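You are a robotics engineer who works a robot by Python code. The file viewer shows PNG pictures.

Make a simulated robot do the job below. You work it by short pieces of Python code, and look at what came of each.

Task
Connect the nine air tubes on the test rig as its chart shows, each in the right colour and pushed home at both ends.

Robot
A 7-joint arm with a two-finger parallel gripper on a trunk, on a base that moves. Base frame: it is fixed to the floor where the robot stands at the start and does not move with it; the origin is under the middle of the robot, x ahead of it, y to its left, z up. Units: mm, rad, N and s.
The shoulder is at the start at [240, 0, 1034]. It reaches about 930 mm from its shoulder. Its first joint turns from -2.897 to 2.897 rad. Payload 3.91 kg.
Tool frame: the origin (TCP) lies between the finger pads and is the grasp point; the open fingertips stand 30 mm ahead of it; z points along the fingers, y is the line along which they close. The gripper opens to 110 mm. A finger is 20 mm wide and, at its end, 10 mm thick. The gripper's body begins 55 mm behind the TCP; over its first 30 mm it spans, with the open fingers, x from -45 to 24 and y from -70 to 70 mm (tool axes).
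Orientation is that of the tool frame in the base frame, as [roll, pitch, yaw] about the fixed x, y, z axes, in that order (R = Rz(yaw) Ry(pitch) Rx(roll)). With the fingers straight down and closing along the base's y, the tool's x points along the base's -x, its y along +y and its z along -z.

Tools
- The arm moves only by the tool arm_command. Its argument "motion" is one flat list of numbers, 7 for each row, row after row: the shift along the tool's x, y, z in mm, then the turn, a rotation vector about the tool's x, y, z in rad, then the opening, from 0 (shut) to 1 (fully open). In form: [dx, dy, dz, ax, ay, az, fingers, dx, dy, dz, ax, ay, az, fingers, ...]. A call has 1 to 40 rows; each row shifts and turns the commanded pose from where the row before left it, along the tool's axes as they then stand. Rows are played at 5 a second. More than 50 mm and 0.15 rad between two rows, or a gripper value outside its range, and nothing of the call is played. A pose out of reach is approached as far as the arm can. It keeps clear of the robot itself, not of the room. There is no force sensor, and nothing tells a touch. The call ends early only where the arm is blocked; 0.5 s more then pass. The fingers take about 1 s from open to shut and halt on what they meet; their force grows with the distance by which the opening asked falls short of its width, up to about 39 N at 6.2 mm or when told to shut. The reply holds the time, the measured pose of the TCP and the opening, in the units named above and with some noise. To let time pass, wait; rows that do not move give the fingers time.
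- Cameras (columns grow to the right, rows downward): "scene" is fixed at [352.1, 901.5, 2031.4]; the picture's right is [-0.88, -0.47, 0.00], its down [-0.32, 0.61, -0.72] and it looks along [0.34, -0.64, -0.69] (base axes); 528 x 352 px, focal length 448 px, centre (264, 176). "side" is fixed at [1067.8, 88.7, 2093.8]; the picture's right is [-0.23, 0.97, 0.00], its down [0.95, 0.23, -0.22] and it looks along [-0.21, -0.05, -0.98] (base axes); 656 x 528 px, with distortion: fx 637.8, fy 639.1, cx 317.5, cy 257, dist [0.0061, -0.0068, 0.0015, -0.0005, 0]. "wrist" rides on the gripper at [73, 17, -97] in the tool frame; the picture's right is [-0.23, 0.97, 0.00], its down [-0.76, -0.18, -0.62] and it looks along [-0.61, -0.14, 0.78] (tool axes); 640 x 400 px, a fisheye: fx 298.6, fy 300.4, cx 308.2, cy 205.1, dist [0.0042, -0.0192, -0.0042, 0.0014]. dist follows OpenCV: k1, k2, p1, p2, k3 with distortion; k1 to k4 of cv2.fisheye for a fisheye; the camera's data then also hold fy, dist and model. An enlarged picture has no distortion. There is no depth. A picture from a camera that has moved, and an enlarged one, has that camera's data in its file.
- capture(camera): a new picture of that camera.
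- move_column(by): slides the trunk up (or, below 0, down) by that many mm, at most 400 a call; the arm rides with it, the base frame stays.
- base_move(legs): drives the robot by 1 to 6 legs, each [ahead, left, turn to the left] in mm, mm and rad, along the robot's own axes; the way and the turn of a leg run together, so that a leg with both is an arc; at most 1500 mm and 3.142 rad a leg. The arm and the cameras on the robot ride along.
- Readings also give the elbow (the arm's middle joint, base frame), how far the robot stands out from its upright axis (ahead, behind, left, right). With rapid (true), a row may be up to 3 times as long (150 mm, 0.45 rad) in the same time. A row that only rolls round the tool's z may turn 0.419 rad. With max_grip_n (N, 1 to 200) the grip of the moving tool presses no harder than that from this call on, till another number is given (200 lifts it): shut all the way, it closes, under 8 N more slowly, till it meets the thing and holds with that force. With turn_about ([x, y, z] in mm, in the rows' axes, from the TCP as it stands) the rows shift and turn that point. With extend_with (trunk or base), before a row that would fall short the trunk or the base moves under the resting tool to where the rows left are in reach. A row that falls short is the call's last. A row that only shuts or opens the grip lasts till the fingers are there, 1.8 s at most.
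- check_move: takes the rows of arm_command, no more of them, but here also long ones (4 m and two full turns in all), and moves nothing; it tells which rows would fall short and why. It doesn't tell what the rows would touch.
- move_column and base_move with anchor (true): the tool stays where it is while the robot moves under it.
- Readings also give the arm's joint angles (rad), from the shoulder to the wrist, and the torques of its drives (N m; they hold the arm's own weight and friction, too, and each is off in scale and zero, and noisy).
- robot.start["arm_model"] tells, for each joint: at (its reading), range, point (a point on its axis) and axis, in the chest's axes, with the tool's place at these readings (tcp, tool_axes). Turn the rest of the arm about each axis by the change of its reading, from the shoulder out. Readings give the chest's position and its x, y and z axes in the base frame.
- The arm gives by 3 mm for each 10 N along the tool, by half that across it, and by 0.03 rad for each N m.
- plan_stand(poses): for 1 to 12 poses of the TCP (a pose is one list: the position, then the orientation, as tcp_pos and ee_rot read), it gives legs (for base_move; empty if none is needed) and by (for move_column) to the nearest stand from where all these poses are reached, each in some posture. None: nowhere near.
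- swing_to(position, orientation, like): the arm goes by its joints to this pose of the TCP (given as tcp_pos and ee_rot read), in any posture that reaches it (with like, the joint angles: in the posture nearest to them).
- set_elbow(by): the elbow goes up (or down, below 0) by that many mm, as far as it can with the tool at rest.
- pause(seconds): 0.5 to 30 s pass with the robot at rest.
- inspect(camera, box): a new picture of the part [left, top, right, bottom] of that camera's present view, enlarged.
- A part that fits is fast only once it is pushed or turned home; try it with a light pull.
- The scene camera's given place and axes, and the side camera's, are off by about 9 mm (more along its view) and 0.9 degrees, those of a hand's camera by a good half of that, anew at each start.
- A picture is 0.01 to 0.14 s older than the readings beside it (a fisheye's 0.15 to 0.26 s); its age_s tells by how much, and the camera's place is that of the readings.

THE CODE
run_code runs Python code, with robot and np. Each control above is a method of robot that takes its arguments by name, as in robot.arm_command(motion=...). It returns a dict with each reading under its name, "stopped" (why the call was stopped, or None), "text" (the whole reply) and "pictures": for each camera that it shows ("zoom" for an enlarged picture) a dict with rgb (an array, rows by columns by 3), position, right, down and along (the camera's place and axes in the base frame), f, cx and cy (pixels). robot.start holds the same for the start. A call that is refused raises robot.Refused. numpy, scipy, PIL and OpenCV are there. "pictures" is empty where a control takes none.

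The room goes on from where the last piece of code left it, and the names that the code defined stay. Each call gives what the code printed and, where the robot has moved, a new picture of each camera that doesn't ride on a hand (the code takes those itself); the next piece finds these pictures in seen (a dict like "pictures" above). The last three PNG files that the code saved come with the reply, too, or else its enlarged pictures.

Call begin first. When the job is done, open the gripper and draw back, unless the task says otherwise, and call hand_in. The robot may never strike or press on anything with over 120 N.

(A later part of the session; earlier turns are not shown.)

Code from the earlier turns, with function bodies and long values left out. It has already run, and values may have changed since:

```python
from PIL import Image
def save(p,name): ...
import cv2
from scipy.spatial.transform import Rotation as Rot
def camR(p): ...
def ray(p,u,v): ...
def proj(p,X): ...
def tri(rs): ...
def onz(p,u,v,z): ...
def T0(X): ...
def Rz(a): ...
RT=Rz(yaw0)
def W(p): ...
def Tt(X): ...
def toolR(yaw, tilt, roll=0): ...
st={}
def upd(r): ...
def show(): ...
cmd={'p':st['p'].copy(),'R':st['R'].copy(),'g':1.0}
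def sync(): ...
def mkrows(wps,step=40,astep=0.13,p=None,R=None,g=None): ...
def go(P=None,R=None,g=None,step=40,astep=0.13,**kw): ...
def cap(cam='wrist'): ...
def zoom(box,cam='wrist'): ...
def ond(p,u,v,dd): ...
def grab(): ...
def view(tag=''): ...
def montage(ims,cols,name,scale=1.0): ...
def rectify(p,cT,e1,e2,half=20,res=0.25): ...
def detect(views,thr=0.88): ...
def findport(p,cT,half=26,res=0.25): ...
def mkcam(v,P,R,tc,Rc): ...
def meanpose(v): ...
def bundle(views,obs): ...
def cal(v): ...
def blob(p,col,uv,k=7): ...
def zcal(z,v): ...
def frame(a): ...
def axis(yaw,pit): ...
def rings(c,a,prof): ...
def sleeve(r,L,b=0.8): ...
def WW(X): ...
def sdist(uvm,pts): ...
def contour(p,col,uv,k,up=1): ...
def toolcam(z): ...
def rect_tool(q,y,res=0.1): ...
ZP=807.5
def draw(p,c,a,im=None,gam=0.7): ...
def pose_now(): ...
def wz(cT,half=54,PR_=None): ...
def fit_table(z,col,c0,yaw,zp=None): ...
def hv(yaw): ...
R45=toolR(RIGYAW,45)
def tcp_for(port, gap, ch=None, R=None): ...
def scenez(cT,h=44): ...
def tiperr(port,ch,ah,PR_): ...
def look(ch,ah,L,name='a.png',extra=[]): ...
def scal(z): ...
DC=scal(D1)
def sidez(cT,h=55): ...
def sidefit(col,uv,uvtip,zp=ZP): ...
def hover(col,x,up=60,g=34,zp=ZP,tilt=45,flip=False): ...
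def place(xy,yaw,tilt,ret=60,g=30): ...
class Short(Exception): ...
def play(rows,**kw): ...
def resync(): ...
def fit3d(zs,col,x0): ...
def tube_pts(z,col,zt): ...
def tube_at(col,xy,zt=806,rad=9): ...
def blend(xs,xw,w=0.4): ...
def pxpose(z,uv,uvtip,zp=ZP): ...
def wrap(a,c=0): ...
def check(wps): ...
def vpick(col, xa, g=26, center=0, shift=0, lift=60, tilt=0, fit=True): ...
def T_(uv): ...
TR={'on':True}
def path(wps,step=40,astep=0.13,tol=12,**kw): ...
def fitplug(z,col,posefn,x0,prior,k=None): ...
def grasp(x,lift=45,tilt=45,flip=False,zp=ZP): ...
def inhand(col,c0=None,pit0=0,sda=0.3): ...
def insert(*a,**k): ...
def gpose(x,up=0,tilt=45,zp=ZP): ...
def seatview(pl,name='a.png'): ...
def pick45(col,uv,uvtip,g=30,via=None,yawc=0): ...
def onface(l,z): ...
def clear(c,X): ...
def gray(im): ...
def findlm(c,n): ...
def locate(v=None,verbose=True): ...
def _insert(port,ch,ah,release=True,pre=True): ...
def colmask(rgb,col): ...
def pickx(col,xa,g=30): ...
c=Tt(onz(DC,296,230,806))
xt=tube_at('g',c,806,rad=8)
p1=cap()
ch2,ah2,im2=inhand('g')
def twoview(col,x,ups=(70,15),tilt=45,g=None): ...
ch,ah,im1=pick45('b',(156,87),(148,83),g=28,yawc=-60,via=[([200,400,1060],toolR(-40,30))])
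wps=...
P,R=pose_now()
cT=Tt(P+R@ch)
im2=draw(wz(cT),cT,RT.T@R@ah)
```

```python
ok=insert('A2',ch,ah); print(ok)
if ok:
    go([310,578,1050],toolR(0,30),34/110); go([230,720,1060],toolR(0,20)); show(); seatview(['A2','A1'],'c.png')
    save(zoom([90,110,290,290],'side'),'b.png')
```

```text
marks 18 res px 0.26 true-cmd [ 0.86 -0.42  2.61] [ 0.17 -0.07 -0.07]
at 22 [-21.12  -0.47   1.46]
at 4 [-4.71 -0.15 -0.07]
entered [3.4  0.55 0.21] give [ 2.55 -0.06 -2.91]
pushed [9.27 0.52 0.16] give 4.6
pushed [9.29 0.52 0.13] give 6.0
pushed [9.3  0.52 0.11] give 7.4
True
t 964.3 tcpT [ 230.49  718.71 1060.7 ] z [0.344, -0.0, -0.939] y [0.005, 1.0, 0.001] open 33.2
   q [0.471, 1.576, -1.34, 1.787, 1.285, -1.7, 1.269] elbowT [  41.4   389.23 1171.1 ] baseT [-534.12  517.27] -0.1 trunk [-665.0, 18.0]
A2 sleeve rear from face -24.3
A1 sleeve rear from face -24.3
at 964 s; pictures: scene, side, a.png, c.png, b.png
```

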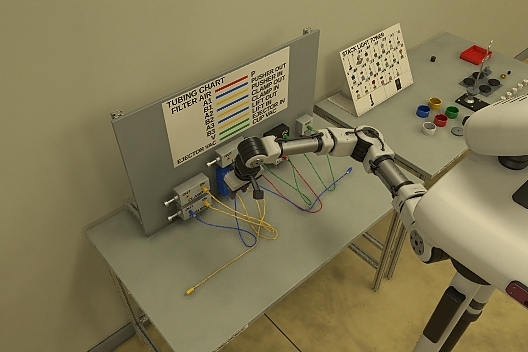

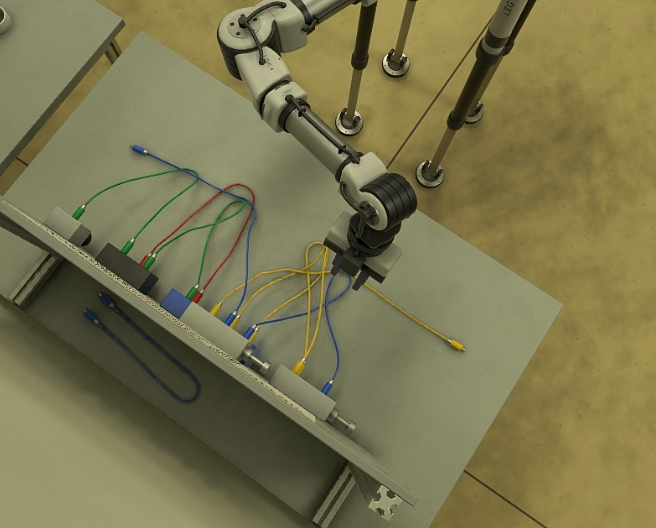

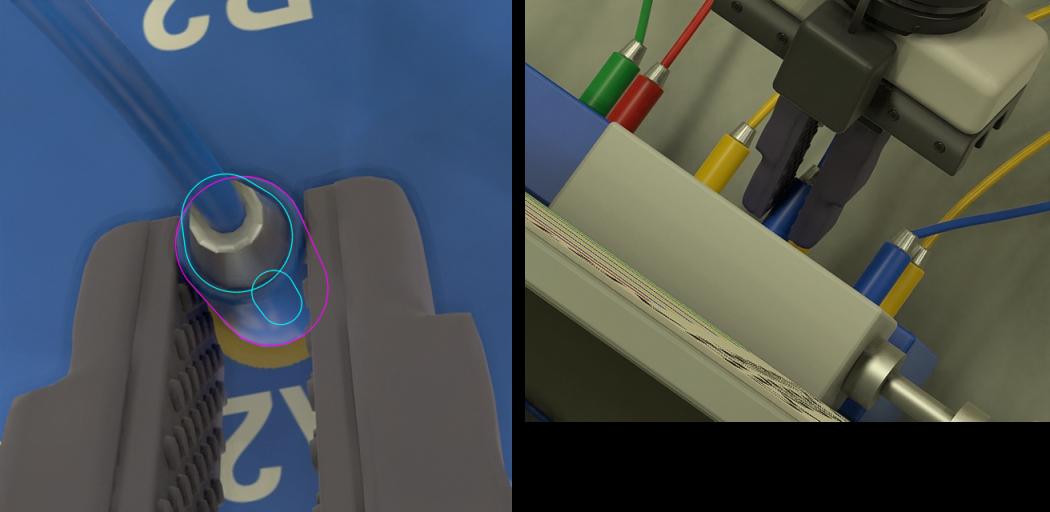

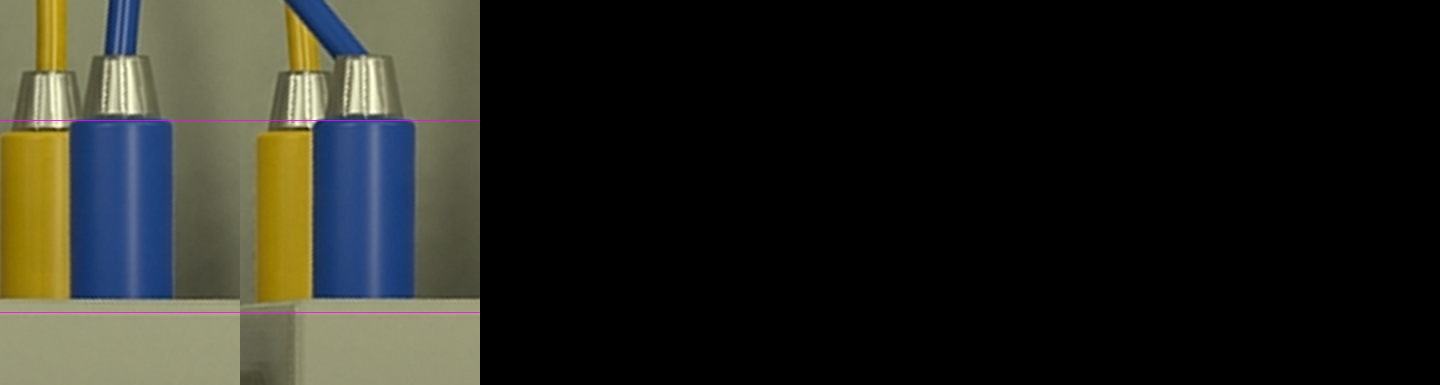

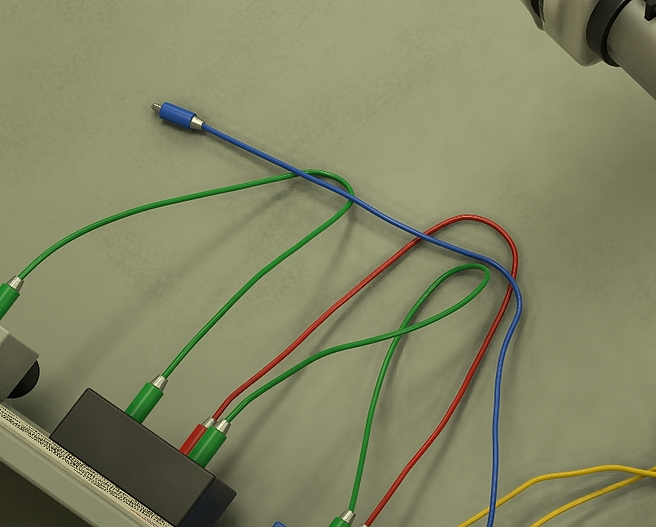

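```python
ch,ah,im1=pick45('b',(139,150),(131,147),g=28,yawc=-60,via=[([220,400,1060],toolR(-40,30))]); show()
wps=[([220,260,1000],toolR(-60,45),None,18),([190,480,1130],toolR(-25,45),None,20),([200,700,1110],R45,None,20),([280,798,1040],R45,None,18),([330,798,975],R45,None,15)]
print(check(wps)); path(wps); upd(robot.pause(seconds=0.7)); show()
ch2,ah2,im2=inhand('b')
montage([im1,im2,sidez(Tt(cmd['p']+cmd['R']@ch),40)['rgb']],3,'b.png',0.8)
if np.linalg.norm(ch2+20*ah2-ch-20*ah)<0.8:
    ok=insert('COUT',ch2,ah2); print(ok)
    if ok:
        go([310,798,1060],toolR(0,30),34/110); go([200,500,1080],toolR(0,20)); show(); seatview(['COUT','CIN','A2'],'c.png')
```

```text
side fit [223.12 181.78 -77.76] 0.54
  view 70 [221.69 180.39 -78.25] 0.54 z read-cmd 1.0
  view 15 [222.1  182.   -79.28] 0.5 z read-cmd 1.0
  tri [222.11 178.82 806.24] [0.3, 0.3]
plug [222.29 179.95 -78.77] 806.0839567678889
opening 11.8 z 828.2
in hand [ 0.25  0.81 -2.32 -0.13  1.58] n 284 211 tip shift fwd/left/up [0.23 0.43 1.62]
t 975.6 tcpT [218.9  200.55 878.2 ] z [0.139, -0.695, -0.706] y [0.981, 0.195, 0.0] open 11.8
   q [1.213, 1.377, -1.723, 1.677, 0.611, -1.688, 1.874] elbowT [-139.09  201.92 1080.1 ] baseT [-534.09  517.18] 0.1 trunk [-668.0, 15.0]
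every row is in reach
t 986.8 tcpT [331.53 797.88 976.1 ] z [0.708, -0.0, -0.707] y [0.0, 1.0, -0.0] open 11.7
   q [0.269, 1.538, -1.614, 1.574, 0.763, -1.356, 1.414] elbowT [  60.81  458.82 1139.8 ] baseT [-534.09  517.18] 0.1 trunk [-666.0, 16.0]
in hand [ 0.18  0.94 -1.95 -0.1   0.67] n 238 229 tip shift fwd/left/up [0.17 0.13 1.62]
  marks 11 res px 0.17 true-cmd [ 1.72 -0.35  1.56] [-0.08 -0.1  -0.2 ]
at 22 [-20.24  -0.59   0.43]
at 4 [-4.83  0.12  0.55]
entered [3.68 0.14 0.05] give [ 2.22  0.06 -2.17]
pushed [10.1   0.16  0.02] give 3.7
pushed [10.32  0.16 -0.03] give 5.0
pushed [10.3   0.19 -0.03] give 6.4
True
t 1001.5 tcpT [ 200.74  500.92 1080.6 ] z [0.339, 0.001, -0.941] y [0.001, 1.0, 0.001] open 33.5
   q [1.007, 1.539, -1.185, 2.0, 1.414, -1.738, 0.939] elbowT [ -74.54  237.93 1141.7 ] baseT [-534.03  517.31] 0.1 trunk [-649.0, 33.0]
COUT sleeve rear from face -24.3
CIN sleeve rear from face -24.3
A2 sleeve rear from face -24.3
at 1001 s; pictures: scene, side, b.png, a.png, c.png
```

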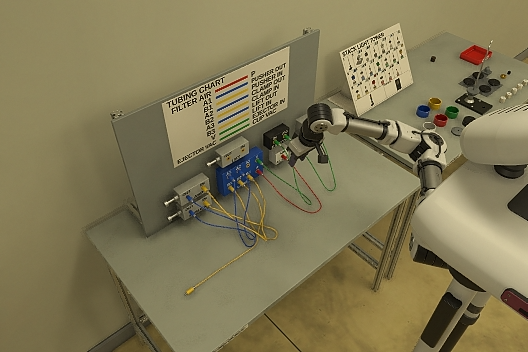

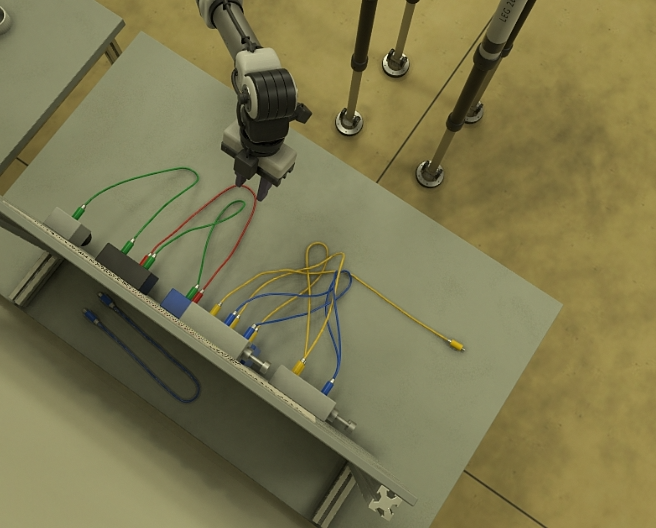

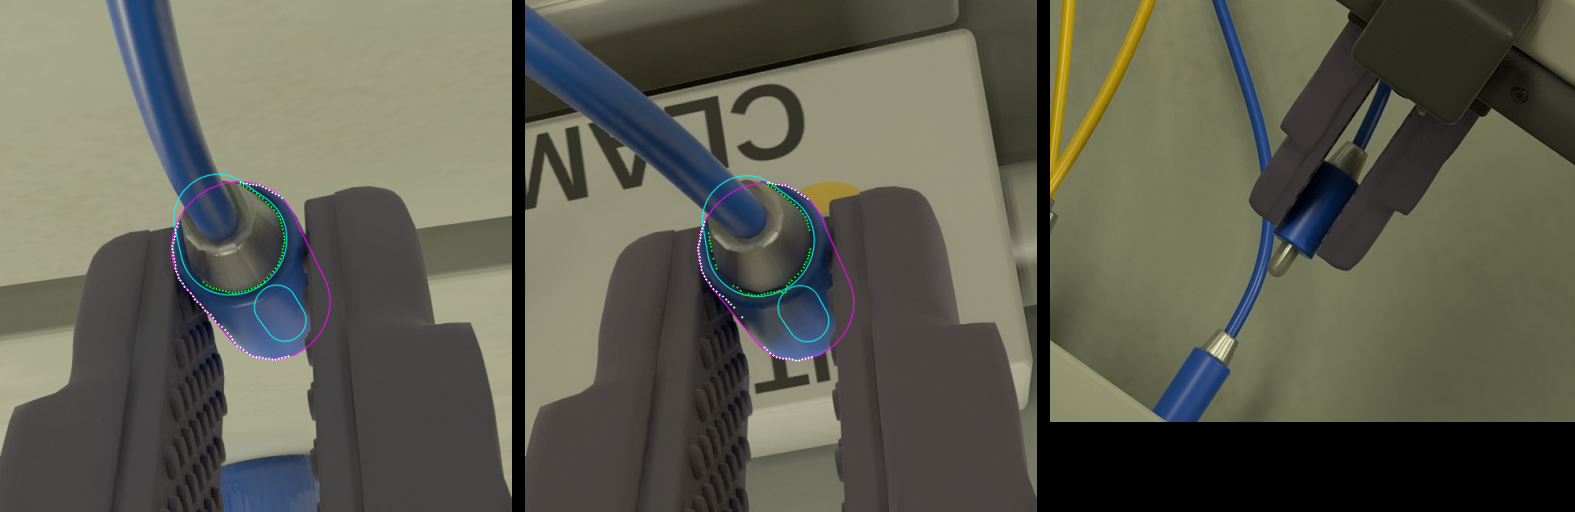

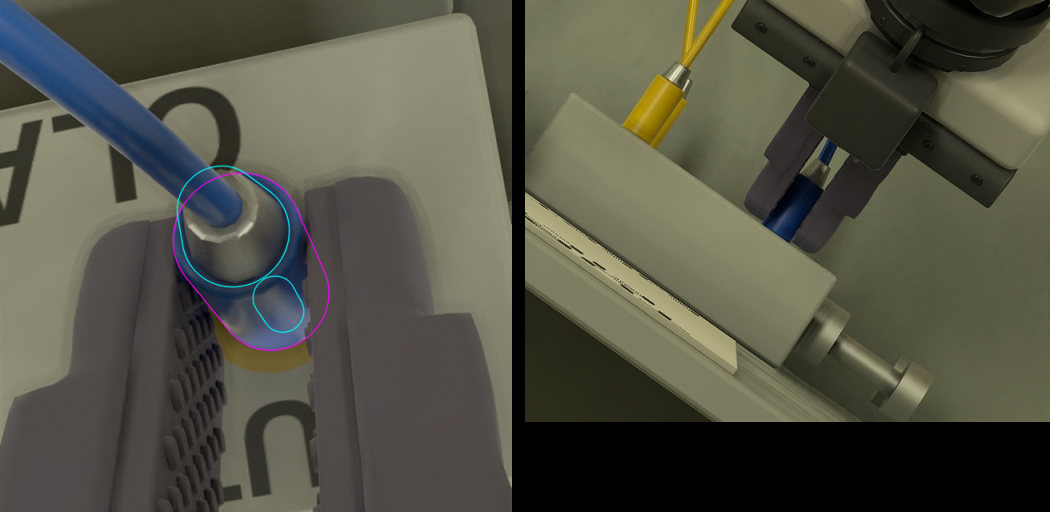

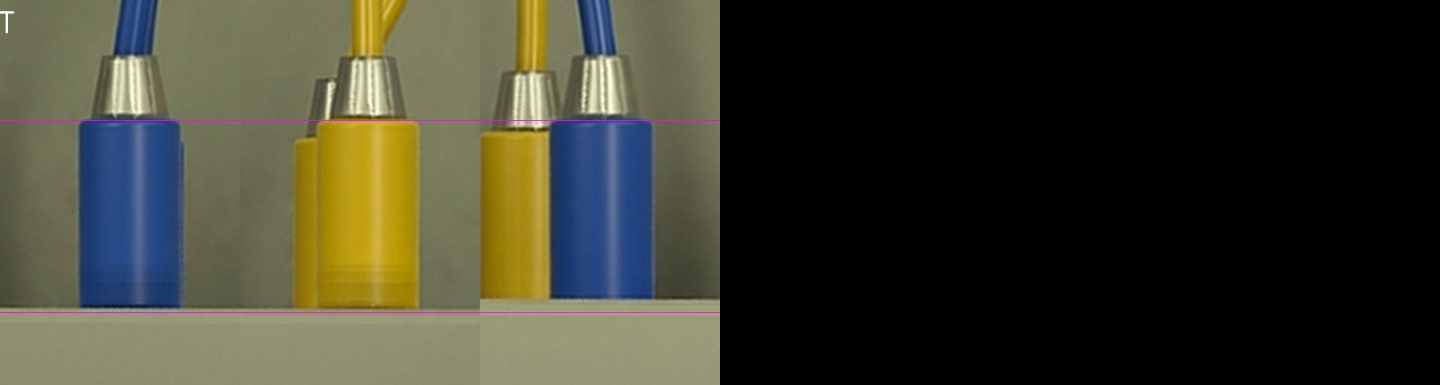

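```python
sv=[]
for P,o in [([150,850,1150],(60,35,0)),([150,1100,1150],(80,35,0)),([0,1150,1150],(100,30,0)),([250,1100,1200],(40,35,0))]:
    t=check([(P,toolR(*o))]); 
    if 'every' not in t: print(P,t); continue
    go(P,toolR(*o),1.0); upd(robot.pause(seconds=0.5)); sv.append(cal(view())); show()
montage([np.rot90((255*(v['rgb']/255.)**0.8),2) for v in sv],2,'a.png')
```

```text
t 1004.5 tcpT [ 152.56  850.9  1150.8 ] z [0.284, 0.497, -0.82] y [-0.866, 0.499, 0.002] open 109.7
   q [0.36, 1.593, -1.115, 1.866, 1.456, -1.454, 0.459] elbowT [  54.82  424.66 1166.4 ] baseT [-534.09  517.18] 0.1 trunk [-654.0, 28.0]
t 1007.0 tcpT [ 150.79 1100.57 1150.3 ] z [0.096, 0.563, -0.821] y [-0.985, 0.175, 0.005] open 109.7
   q [-0.318, 1.679, -1.182, 1.054, 1.485, -1.354, -0.016] elbowT [  31.69  663.6  1185.1 ] baseT [-534.09  517.18] 0.1 trunk [-649.0, 33.0]
t 1008.9 tcpT [   1.26 1151.78 1152.1 ] z [-0.083, 0.492, -0.867] y [-0.986, -0.167, -0.001] open 109.7
   q [-0.487, 1.691, -1.187, 1.126, 1.571, -1.45, -0.103] elbowT [   0.39  712.93 1192.1 ] baseT [-534.09  517.18] 0.1 trunk [-649.0, 33.0]
t 1011.9 tcpT [ 251.11 1100.66 1199.8 ] z [0.442, 0.368, -0.818] y [-0.64, 0.769, -0.0] open 109.7
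   q [-0.62, 1.854, -1.304, 0.415, 1.234, -1.358, 0.342] elbowT [ -37.17  746.55 1245.8 ] baseT [-534.09  517.18] 0.1 trunk [-649.0, 33.0]
at 1012 s; pictures: scene, side, a.png
```

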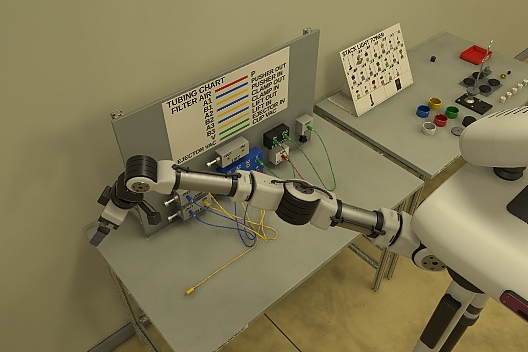

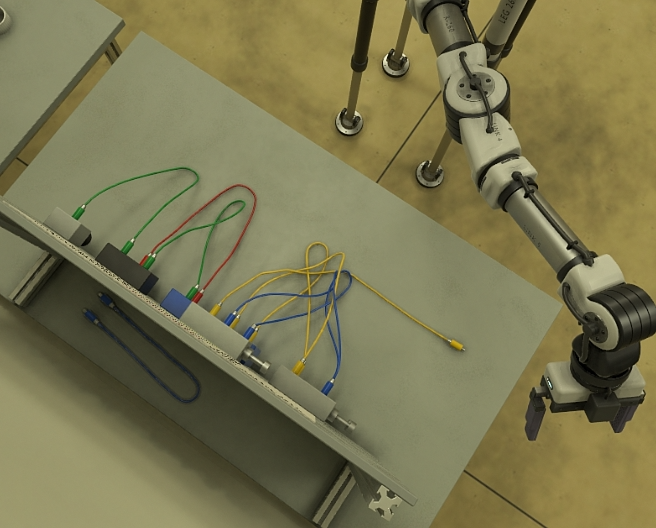

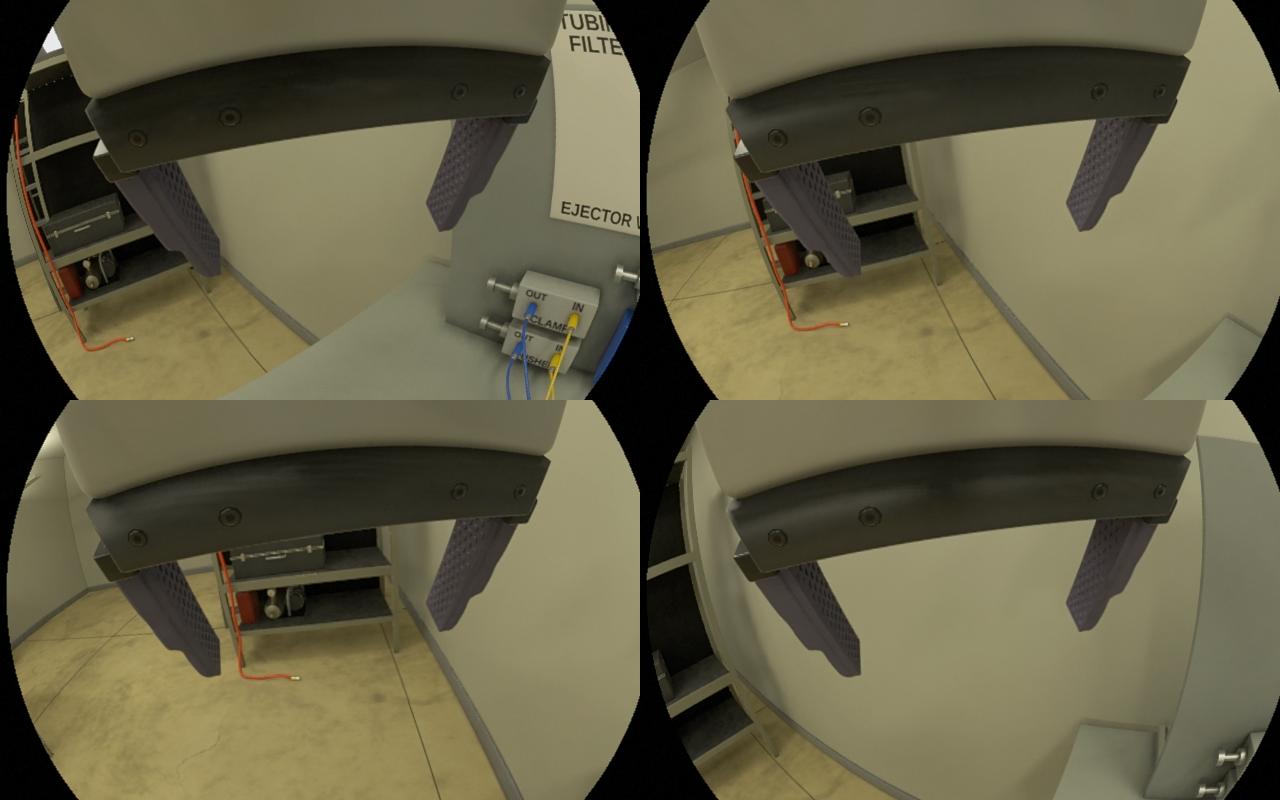

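```python
def un(u,v): return 639-u,399-v
for n,k,uv in [('shelf foot R',2,(397,252)),('shelf foot L',2,(243,267)),('hose end',2,(297,278)),('hose',2,(243,277)),('skirt',2,(508,398)),('skirt',2,(445,275)),('shelf foot R',1,(300,285)),('hose end',1,(205,325)),('skirt',1,(440,398)),('skirt',1,(340,280))]:
    print(n,Tt(onz(sv[k],*un(*uv),0)))
print(robot.start['arm_model'])
save(zoom([330,420,440,528],'side'),'a.png'); save(zoom([50,265,220,420],'side'),'b.png')
print(Tt(DC['position']))
```

```text
shelf foot R [ 394.75 2791.68    0.  ]
shelf foot L [-728.31 2791.76    0.  ]
hose end [-309.27 2616.77    0.  ]
hose [-699.41 2667.91    0.  ]
skirt [ 642.57 1518.92    0.  ]
skirt [ 639.03 2455.18    0.  ]
shelf foot R [ 389.01 2783.99    0.  ]
hose end [-317.4  2605.18    0.  ]
skirt [ 668.42 1541.5     0.  ]
skirt [ 663.14 2695.59    0.  ]
{'at': [-1.61234, 1.71042, 1.27165, 1.55142, -1.71095, -1.86907, 0.01868], 'range': [[-2.86234, 2.86234], [-1.15192, 2.16421], [-2.56563, 2.56563], [0.03491, 2.56563], [-2.86234, 2.86234], [-2.00713, 2.00713], [-3.00197, 3.00197]], 'point': [[100.0, 0.0, 100.0], [100.0, 0.0, 0.0], [95.6, 106.9, 15.0], [118.9, 356.1, 60.4], [226.9, 393.1, 99.1], [460.8, 397.5, 171.1], [460.8, 397.5, 101.1]], 'axis': [[0.0, 0.0, -1.0], [0.9991, 0.0416, 0.0], [-0.0412, 0.9894, 0.1392], [0.2889, 0.1452, -0.9463], [0.9555, 0.018, 0.2945], [0.0188, -0.9998, -0.0001], [0.0005, 0.0001, -1.0]], 'slides': [False, False, False, False, False, False, False], 'tcp': [460.9, 397.5, -33.9], 'tool_axes': [[-1.0, -0.0001, -0.0005], [-0.0001, 1.0, 0.0001], [0.0005, 0.0001, -1.0]]}
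[ 431.84  792.45 2093.8 ]
at 1012 s; pictures: a.png, b.png
```

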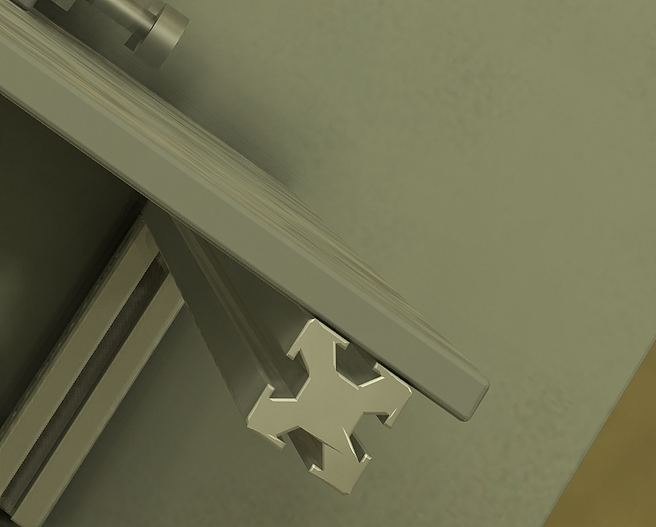

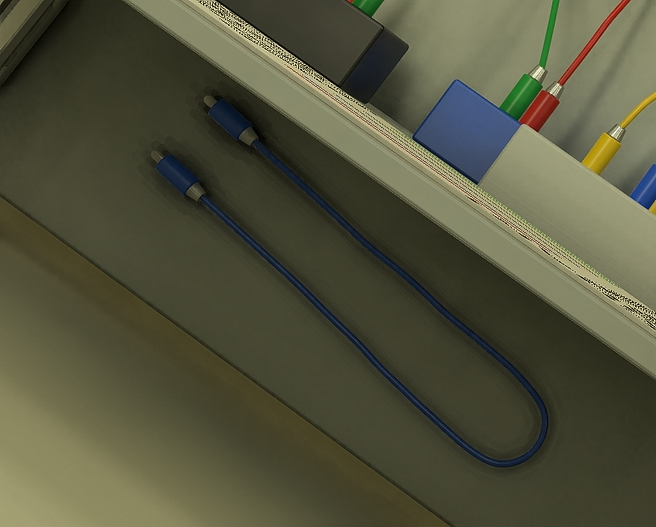

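```python
AM=robot.start['arm_model']; AP=np.array(AM['point']); AA=np.array(AM['axis']); AA/=np.linalg.norm(AA,axis=1)[:,None]; AQ=np.array(AM['at']); ARG=np.array(AM['range'])
ATCP=np.array(AM['tcp']); ART=np.array(AM['tool_axes']).T
def fk(q,cp,cR):
    R=np.eye(3); t=np.zeros(3); pts=[]; axs=[]
    for i in range(7):
        pts.append(R@AP[i]+t); axs.append(R@AA[i])
        Ri=Rot.from_rotvec(AA[i]*(q[i]-AQ[i])).as_matrix()
        t=t+R@(AP[i]-Ri@AP[i]); R=R@Ri
    return np.array(pts)@cR.T+cp, np.array(axs)@cR.T, cR@(R@ATCP+t)+cp, cR@R@ART
def fknow():
    r=st['r']; return fk(np.array(r['joint angles']),np.array(r['chest position']),np.array(r['chest axes']).T)
go([250,820,1150],toolR(0,80),0.0); upd(robot.pause(seconds=0.5)); show()
pts,axs,tp,tR=fknow(); print(Tt(pts),Tt(tp)); print(axs@RT)
def grid(im,res,step=20):
    im=np.ascontiguousarray((255*(im/255.)**0.75).astype(np.uint8)); n=im.shape[0]//2
    for k in range(-20,21):
        x=int(n+k*step/res); c=(255,255,0) if k==0 else (0,255,255)
        ov=im.copy(); cv2.line(ov,(x,0),(x,im.shape[0]),c,1); cv2.line(ov,(0,x),(im.shape[1],x),c,1); im=cv2.addWeighted(ov,0.4,im,0.6,0)
    return im
c=Tt(tp-110*tR[:,2]); z=sidez(c,130); im1=grid(rectify(z,c,RT.T@tR[:,1],RT.T@tR[:,2],160,0.4),0.4)
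Image.fromarray(im1).save('a.png')
for uv in [(349,122),(430,174),(396,63),(470,110)]: print('foot',Tt(onz(DC,*uv,10))[:2]-[-534,517])
```

```text
t 1014.7 tcpT [ 251.    819.82 1151.3 ] z [0.985, 0.006, -0.171] y [-0.006, 1.0, 0.003] open 0.0
   q [0.276, 1.841, -1.62, 1.962, 0.415, -1.635, 1.733] elbowT [  47.6   462.18 1229.4 ] baseT [-534.09  517.18] 0.1 trunk [-649.0, 33.0]
[[-295.81  520.38 1235.6 ]
 [-295.81  520.38 1135.6 ]
 [-195.55  492.31 1164.4 ]
 [  48.2   460.72 1229.93]
 [  71.51  578.66 1221.19]
 [  48.68  819.74 1185.54]
 [ 117.67  819.94 1173.71]] [ 250.73  820.39 1150.91]
[[ 0.    0.   -1.  ]
 [-0.27 -0.96  0.  ]
 [ 0.93 -0.26  0.27]
 [-0.24  0.12  0.96]
 [-0.09  0.98 -0.15]
 [ 0.17  0.16  0.97]
 [ 0.99  0.   -0.17]]
foot [ 126.75 -171.49]
foot [126.86 165.63]
foot [-157.41 -160.24]
foot [-154.    153.67]
at 1015 s; pictures: scene, side, a.png
```

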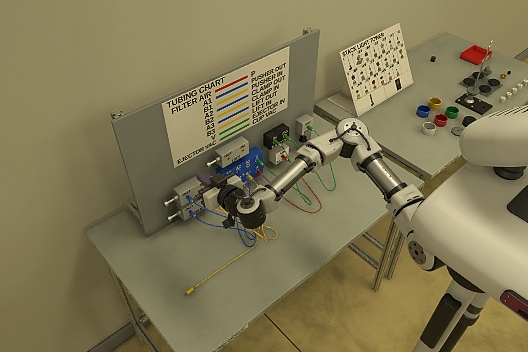

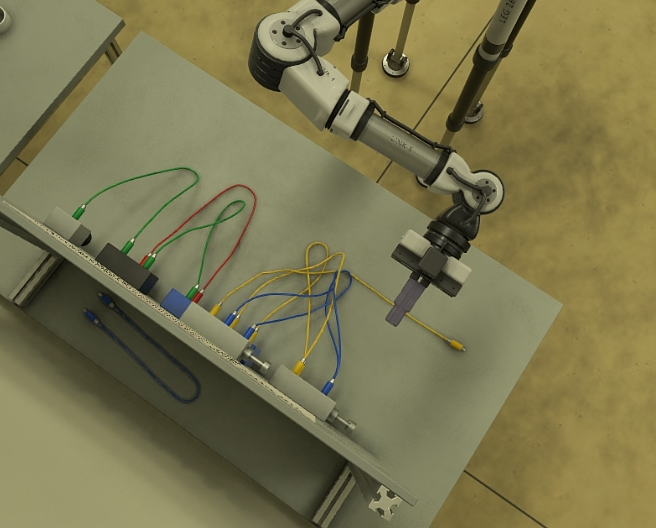

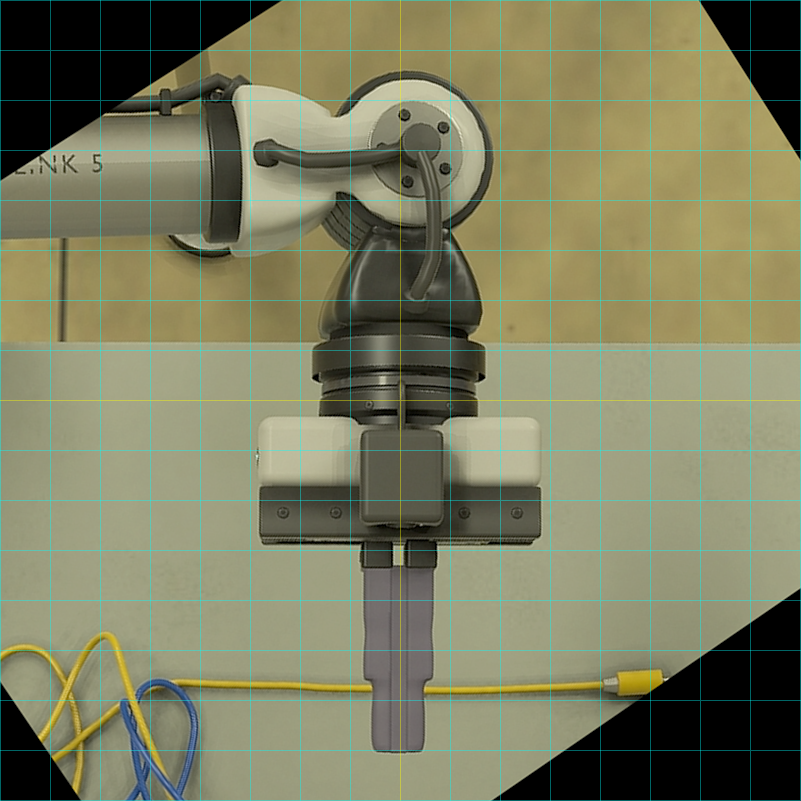

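```python
import inspect as _i
print(st.keys())
p=cap('side'); save(p,'a.png')
p=cap('scene'); save(p,'b.png')
```

```text
dict_keys(['r', 'p', 'R'])
at 1015 s; pictures: a.png, b.png
```

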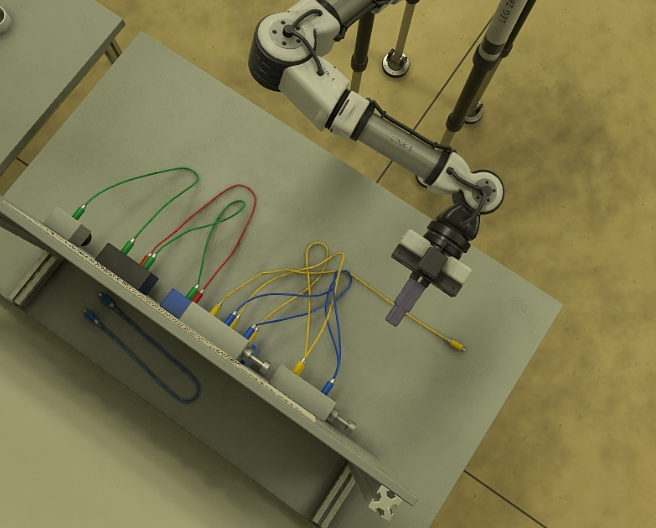

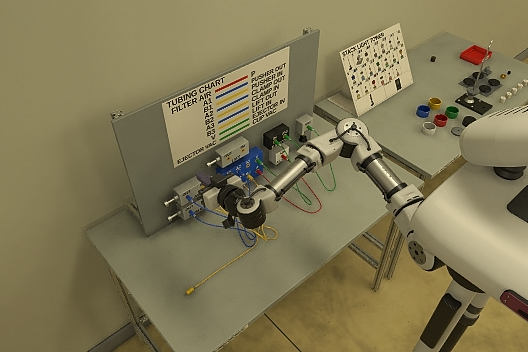

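```python
print(st['r']['text'])
P,A,t,R=fknow()
for i in range(7): print(i+1,np.round(Tt(P[i])),np.round(A[i]@RT,2))
print(robot.start['arm_model'])
z=sidez([560,470,806],75); save(z,'a.png')
X=tube_pts(z,'b',806)
X=X[X[:,0]>495]
for l in range(320,620,20):
    s=X[abs(X[:,1]-l)<3]
    if len(s): 
        lo=s[s[:,0]<(s[:,0].min()+s[:,0].max())/2]; hi=s[s[:,0]>=(s[:,0].min()+s[:,0].max())/2]
        print(l,len(s),lo[:,0].mean().round(1),hi[:,0].mean().round(1))
print(X[:,1].max())
```

```text
t: 1014.7
tcp_pos: [912.8, 190.1, 1151.3]
ee_rot: [3.126, 1.399, 2.763]
opening: 0.0
joint angles: [0.276, 1.841, -1.62, 1.962, 0.415, -1.635, 1.733]
joint torques: [-0.74, 24.22, 12.57, -2.63, -0.93, 0.03, 0.27]
elbow: [594.1, -70.1, 1229.4]
trunk travel left (down, up): [-649.0, 33.0]
robot x, y, heading: [71.4, 191.0, -0.368]
stands out: [819.0, 340.0, 354.0, 340.0]
chest position: [201.4, 143.8, 1135.6]
chest axes: [[0.9339, -0.3575, 0.0], [0.3575, 0.9339, 0.0], [0.0, 0.0, 1.0]]
1 [-296.  520. 1236.] [ 0.  0. -1.]
2 [-296.  520. 1136.] [-0.27 -0.96  0.  ]
3 [-196.  492. 1164.] [ 0.93 -0.26  0.27]
4 [  48.  461. 1230.] [-0.24  0.12  0.96]
5 [  72.  579. 1221.] [-0.09  0.98 -0.15]
6 [  49.  820. 1186.] [0.17 0.16 0.97]
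7 [ 118.  820. 1174.] [ 0.99  0.   -0.17]
{'at': [-1.61234, 1.71042, 1.27165, 1.55142, -1.71095, -1.86907, 0.01868], 'range': [[-2.86234, 2.86234], [-1.15192, 2.16421], [-2.56563, 2.56563], [0.03491, 2.56563], [-2.86234, 2.86234], [-2.00713, 2.00713], [-3.00197, 3.00197]], 'point': [[100.0, 0.0, 100.0], [100.0, 0.0, 0.0], [95.6, 106.9, 15.0], [118.9, 356.1, 60.4], [226.9, 393.1, 99.1], [460.8, 397.5, 171.1], [460.8, 397.5, 101.1]], 'axis': [[0.0, 0.0, -1.0], [0.9991, 0.0416, 0.0], [-0.0412, 0.9894, 0.1392], [0.2889, 0.1452, -0.9463], [0.9555, 0.018, 0.2945], [0.0188, -0.9998, -0.0001], [0.0005, 0.0001, -1.0]], 'slides': [False, False, False, False, False, False, False], 'tcp': [460.9, 397.5, -33.9], 'tool_axes': [[-1.0, -0.0001, -0.0005], [-0.0001, 1.0, 0.0001], [0.0005, 0.0001, -1.0]]}
320 588 517.5 559.9
340 123 514.3 521.3
360 201 519.9 564.0
380 198 522.0 565.9
400 195 524.1 567.9
420 196 526.3 570.1
440 206 528.6 572.9
460 202 529.7 575.6
480 208 531.2 578.5
500 205 533.6 581.8
520 205 535.1 584.3
540 207 536.3 586.4
560 217 538.5 588.0
580 233 543.7 585.4
595.4209084529373
at 1015 s; pictures: a.png
```

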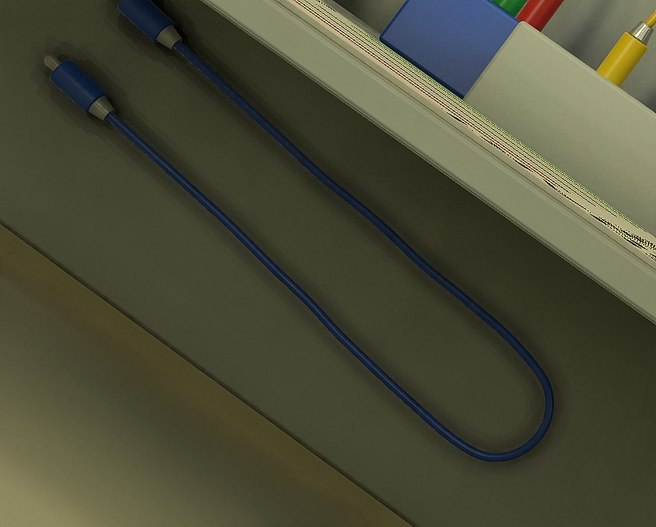

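```python
def basepose():
    x,y,h=st['r']['robot x, y, heading']; p=Tt(np.array([x,y,0.])); return np.array([p[0],p[1],np.degrees(h+0.369)])
print(basepose())
TR['on']=False
go(np.array([120,900,1300.]),toolR(50,60))
p=view(); save(p,'a.png'); show()
P,A,t,R=fknow(); print(np.round(Tt(P[3])))
```

```text
[-534.09  517.18    0.06]
t 1016.8 tcpT [ 118.8   899.39 1300.5 ] z [0.557, 0.665, -0.498] y [-0.766, 0.643, 0.002] open 0.0
   q [0.36, 1.881, -1.04, 1.92, 1.29, -1.208, 0.873] elbowT [  27.61  433.76 1263.4 ] baseT [-534.12  517.27] 0.1 trunk [-649.0, 33.0]
[  31.  432. 1261.]
at 1017 s; pictures: scene, side, a.png
```

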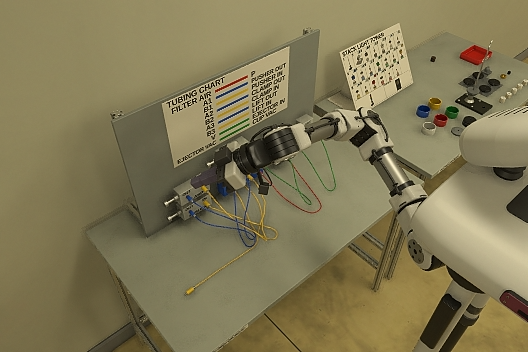

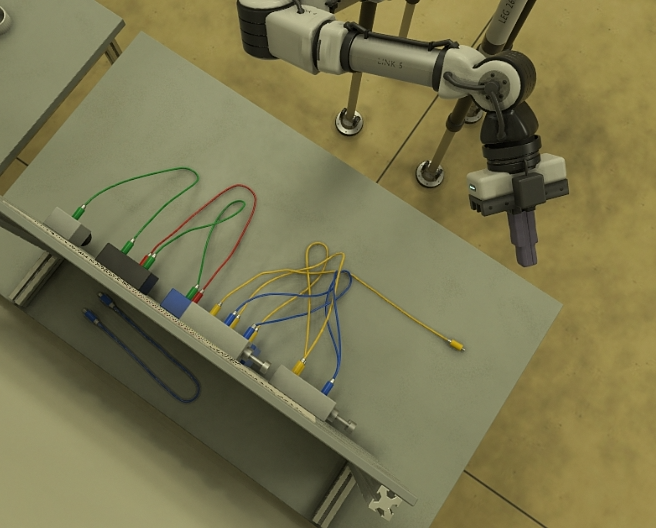

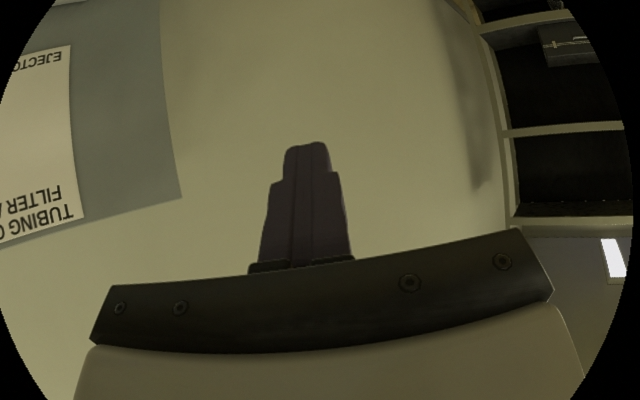

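```python
go(np.array([20,950,1150.]),toolR(80,10))
p=view(); save(p,'a.png'); show()
```

```text
t 1018.9 tcpT [  20.5   950.36 1149.8 ] z [0.029, 0.17, -0.985] y [-0.985, 0.171, 0.001] open 0.0
   q [-0.037, 1.89, -1.306, 1.618, 1.854, -1.644, 0.335] elbowT [  42.36  566.4  1254.3 ] baseT [-534.12  517.27] -0.1 trunk [-649.0, 33.0]
at 1019 s; pictures: scene, side, a.png
```

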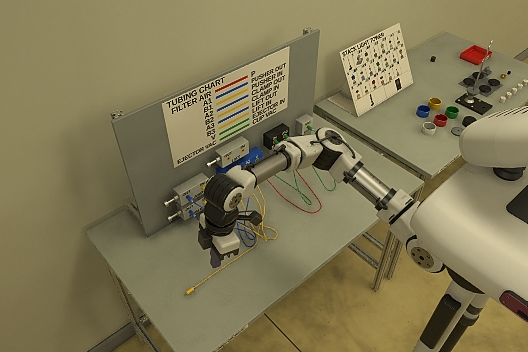

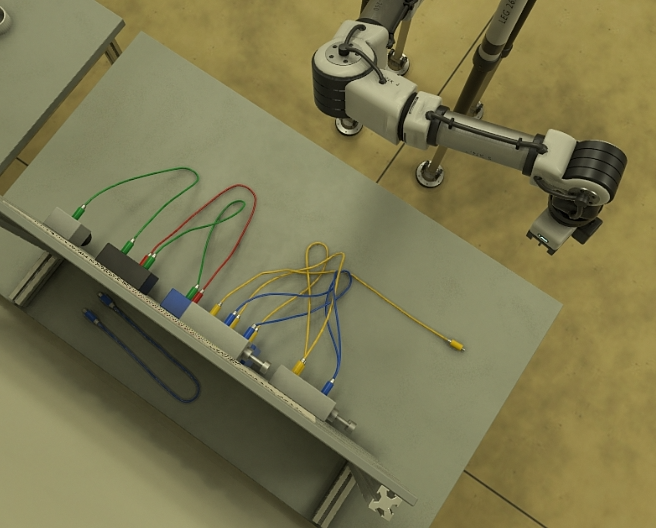

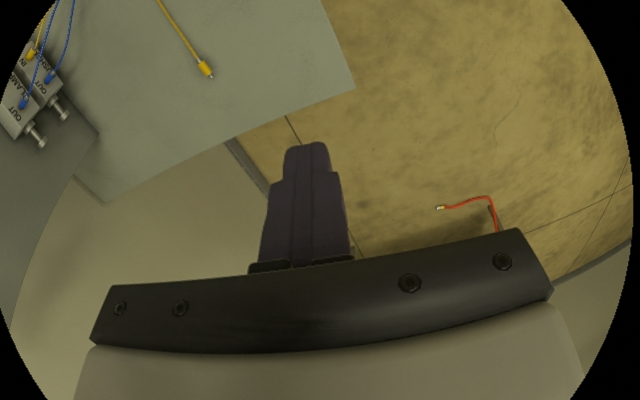

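```python
vw0=p
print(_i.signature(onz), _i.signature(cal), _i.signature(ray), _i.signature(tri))
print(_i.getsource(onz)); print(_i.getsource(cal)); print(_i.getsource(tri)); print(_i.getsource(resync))
go(np.array([100,600,1200.]),toolR(0,30))
r=upd(robot.base_move(legs=[[0,1350,0]])); sync(); show(); print(basepose()); print(r['text'][:300])
```

```text
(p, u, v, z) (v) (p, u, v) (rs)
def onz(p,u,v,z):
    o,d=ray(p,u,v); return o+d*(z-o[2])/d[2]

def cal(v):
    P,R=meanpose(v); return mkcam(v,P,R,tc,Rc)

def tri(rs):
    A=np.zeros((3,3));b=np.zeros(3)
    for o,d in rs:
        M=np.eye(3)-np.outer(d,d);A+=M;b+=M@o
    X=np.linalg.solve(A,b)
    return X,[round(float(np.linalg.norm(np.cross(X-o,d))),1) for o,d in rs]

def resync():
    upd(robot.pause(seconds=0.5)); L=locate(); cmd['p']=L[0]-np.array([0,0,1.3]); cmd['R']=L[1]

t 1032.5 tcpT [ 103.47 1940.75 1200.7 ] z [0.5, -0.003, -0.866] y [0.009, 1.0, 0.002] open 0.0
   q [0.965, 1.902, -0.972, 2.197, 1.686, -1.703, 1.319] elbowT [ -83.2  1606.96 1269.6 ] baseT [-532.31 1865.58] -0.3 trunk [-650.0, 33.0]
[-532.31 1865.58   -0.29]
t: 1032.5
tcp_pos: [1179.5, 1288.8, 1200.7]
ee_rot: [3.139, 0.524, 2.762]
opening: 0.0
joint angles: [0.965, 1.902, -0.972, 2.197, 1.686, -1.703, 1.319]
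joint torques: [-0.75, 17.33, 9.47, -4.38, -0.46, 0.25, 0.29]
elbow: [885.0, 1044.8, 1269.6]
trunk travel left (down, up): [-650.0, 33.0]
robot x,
at 1032 s; pictures: scene, side
```

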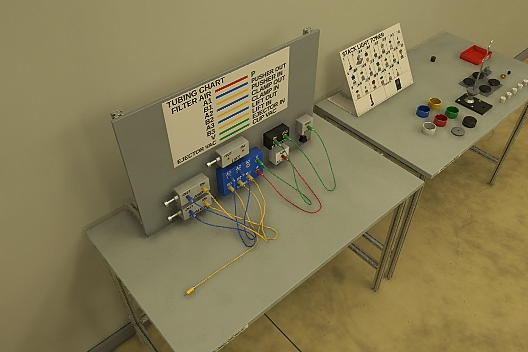

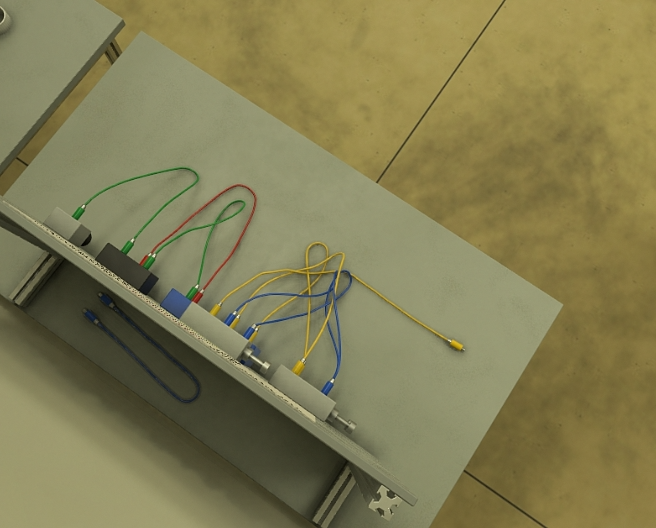

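```python
def drive(d,l,h=None,**kw):
    b=basepose(); a=np.radians(b[2]); dd=d-b[0]; dl=l-b[1]
    legs=[[float(dd*np.cos(a)+dl*np.sin(a)),float(-dd*np.sin(a)+dl*np.cos(a)),0.]]
    if h is not None and abs(h-b[2])>0.4: legs.append([0.,0.,float(np.radians(h-b[2]))])
    if np.hypot(dd,dl)<2: legs=legs[1:]
    r=upd(robot.base_move(legs=legs,**kw)); sync(); print('base',basepose().round(1),'stopped',r['stopped']); return r
upd(robot.base_move(legs=[[0,0,float(np.radians(-75))]])); sync(); print(basepose())
drive(-100,2080,-75); show()
print(st['r']['stands out'])
def rel(P): # pose planned for the final stand (220,1472,-75), moved to the present stand
    b=basepose(); return np.array(P,float)+[b[0]-220,b[1]-1472,0]
go(R=toolR(-90,45)); p=view(); save(p,'a.png'); show()
```

```text
[-536.28 1866.4   -75.  ]
base [ -97.2 2078.2  -75.5] stopped None
t 1040.7 tcpT [ 142.87 1483.7  1199.7 ] z [0.131, -0.481, -0.867] y [0.966, 0.258, 0.003] open 0.0
   q [0.965, 1.902, -0.972, 2.197, 1.686, -1.703, 1.319] elbowT [-229.05 1574.04 1271.2 ] baseT [ -97.22 2078.22] -75.5 trunk [-650.0, 33.0]
[661.0, 340.0, 340.0, 340.0]
t 1041.8 tcpT [ 142.74 1483.22 1199.4 ] z [-0.001, -0.71, -0.705] y [1.0, 0.0, -0.002] open 0.0
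   q [0.96, 2.026, -1.033, 2.323, 1.477, -1.731, 1.681] elbowT [-212.96 1588.73 1310.7 ] baseT [ -97.04 2078.29] -75.5 trunk [-650.0, 33.0]
at 1042 s; pictures: scene, side, a.png
```

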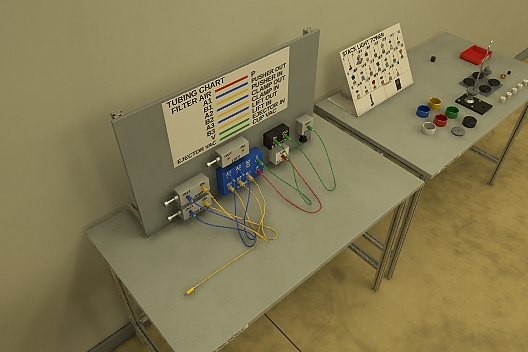

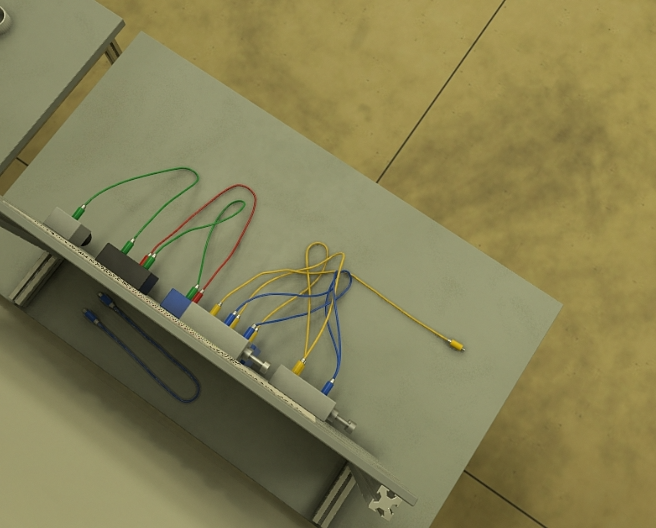

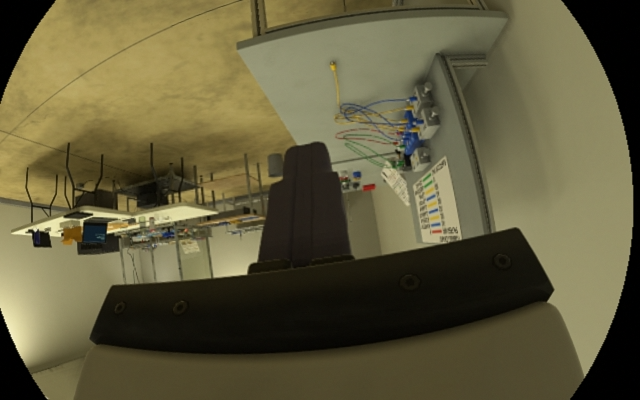

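```python
from scipy.optimize import least_squares
QR=np.array(robot.start['arm_model']['range'])
def ik(PT,R,q0,ez=None,ed=None):
    r=st['r']; cp=np.array(r['chest position']); cR=np.array(r['chest axes']).T
    def f(q):
        P,A,t,Rr=fk(q,cp,cR); e=Tt(P[3])
        res=[*(Tt(t)-PT),*(300*Rot.from_matrix(R.T@Rr).as_rotvec())]
        if ez is not None: res.append(0.1*(e[2]-ez))
        if ed is not None: res.append(0.1*(e[0]-ed))
        return res
    s=least_squares(f,q0,bounds=(QR[:,0],QR[:,1])); P,A,t,Rr=fk(s.x,cp,cR)
    return s.x,np.array([Tt(x) for x in P]),s.cost
off=rel([0,0,0]); print(off)
for name,PT,R,ez in [('grasp',[582,565,831],toolR(-90,25),1080),('mid',[580,540,1000],toolR(-90,30),1160),('mid2',[578,520,1200],toolR(-90,50),1230),('high',[575,510,1400],toolR(-90,85),1270)]:
    for q0 in ([-0.6,1.6,1.5,0.8,-1.5,-1.2,0],[-0.6,1.6,1.5,0.8,1.5,1.2,0]):
        q,P,c=ik(rel(PT),R,q0,ez=ez); print(name,q.round(2),'elbow',(P[3]-off).round(),'P5',(P[4]-off).round(),'wrist',(P[5]-off).round(),round(c,2))
```

```text
[-317.04  606.29    0.  ]
grasp [-0.69  1.43  1.68  0.95 -1.51 -0.96 -0.01] elbow [ 551. 1006. 1080.] P5 [ 585.  893. 1059.] wrist [ 582.  652. 1017.] 0.0
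grasp [-0.23  1.4   1.4   0.03  1.52  1.09 -2.61] elbow [ 418.  911. 1080.] P5 [ 499.  825. 1056.] wrist [ 606.  609. 1016.] 874.61
mid [-0.68  1.64  1.56  0.96 -1.61 -1.09 -0.02] elbow [ 552. 1003. 1160.] P5 [ 585.  887. 1167.] wrist [ 580.  642. 1178.] 0.0
mid [-0.58  1.93  2.2   0.95  0.82  0.81 -3.  ] elbow [ 519.  991. 1243.] P5 [ 558.  877. 1237.] wrist [ 582.  641. 1177.] 36.8
mid2 [-0.73  1.82  1.4   0.99 -1.66 -0.97 -0.04] elbow [ 554. 1023. 1230.] P5 [ 585.  913. 1265.] wrist [ 578.  677. 1332.] 0.0
mid2 [-0.24  1.89  2.12  0.03  0.61  1.17 -2.63] elbow [ 423.  922. 1230.] P5 [ 497.  843. 1282.] wrist [ 604.  635. 1354.] 1051.6
high [-0.78  1.93  1.31  1.   -1.67 -0.49 -0.07] elbow [ 552. 1044. 1270.] P5 [ 583.  939. 1321.] wrist [ 575.  714. 1418.] 0.0
high [-0.8   2.13  1.67  0.99  0.9   0.31 -3.  ] elbow [ 532. 1060. 1322.] P5 [ 567.  952. 1364.] wrist [ 576.  714. 1418.] 14.56
at 1042 s; pictures: none, as the robot has not moved
```

```python
PT=np.array([200,1300,1300.]); R=toolR(-90,60)
q,P,c=ik(PT,R,[-0.9,1.8,1.4,1.5,-1.6,-0.9,0],ez=1240); print(q.round(2),P[3].round(),c)
r=upd(robot.swing_to(position=[float(x) for x in W(PT)],orientation=[float(x) for x in Rot.from_matrix(R).as_euler('xyz')],like=[float(x) for x in q])); sync(); show()
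def armlog(off=np.zeros(3)):
    P,A,t,R=fknow(); P=np.array([Tt(x) for x in P])-off
    print('  tcp',(Tt(st['p'])-off).round(),'wrist',P[5].round(),'P5',P[4].round(),'elbow',P[3].round(),'rd',(Tt(np.array(st['r']['elbow']))-off).round(),'sh',P[1].round(),'q',np.round(st['r']['joint angles'],2))
armlog(off)
```

```text
[-1.21  1.82  1.06  1.76 -1.51 -1.04 -0.46] [ 304. 1783. 1240.] 5.7464472827083476e-24
Traceback (most recent call last):
  File "code128", line 3, in <module>
    r=upd(robot.swing_to(position=[float(x) for x in W(PT)],orientation=[float(x) for x in Rot.from_matrix(R).as_euler('xyz')],like=[float(x) for x in q])); sync(); show()
          ~~~~~~~~~~~~~~^^^^^^^^^^^^^^^^^^^^^^^^^^^^^^^^^^^^^^^^^^^^^^^^^^^^^^^^^^^^^^^^^^^^^^^^^^^^^^^^^^^^^^^^^^^^^^^^^^^^^^^^^^^^^^^^^^^^^^^^^^^^^^^^^^
Refused: it found no way there; nothing moved
at 1042 s; pictures: scene, side
```

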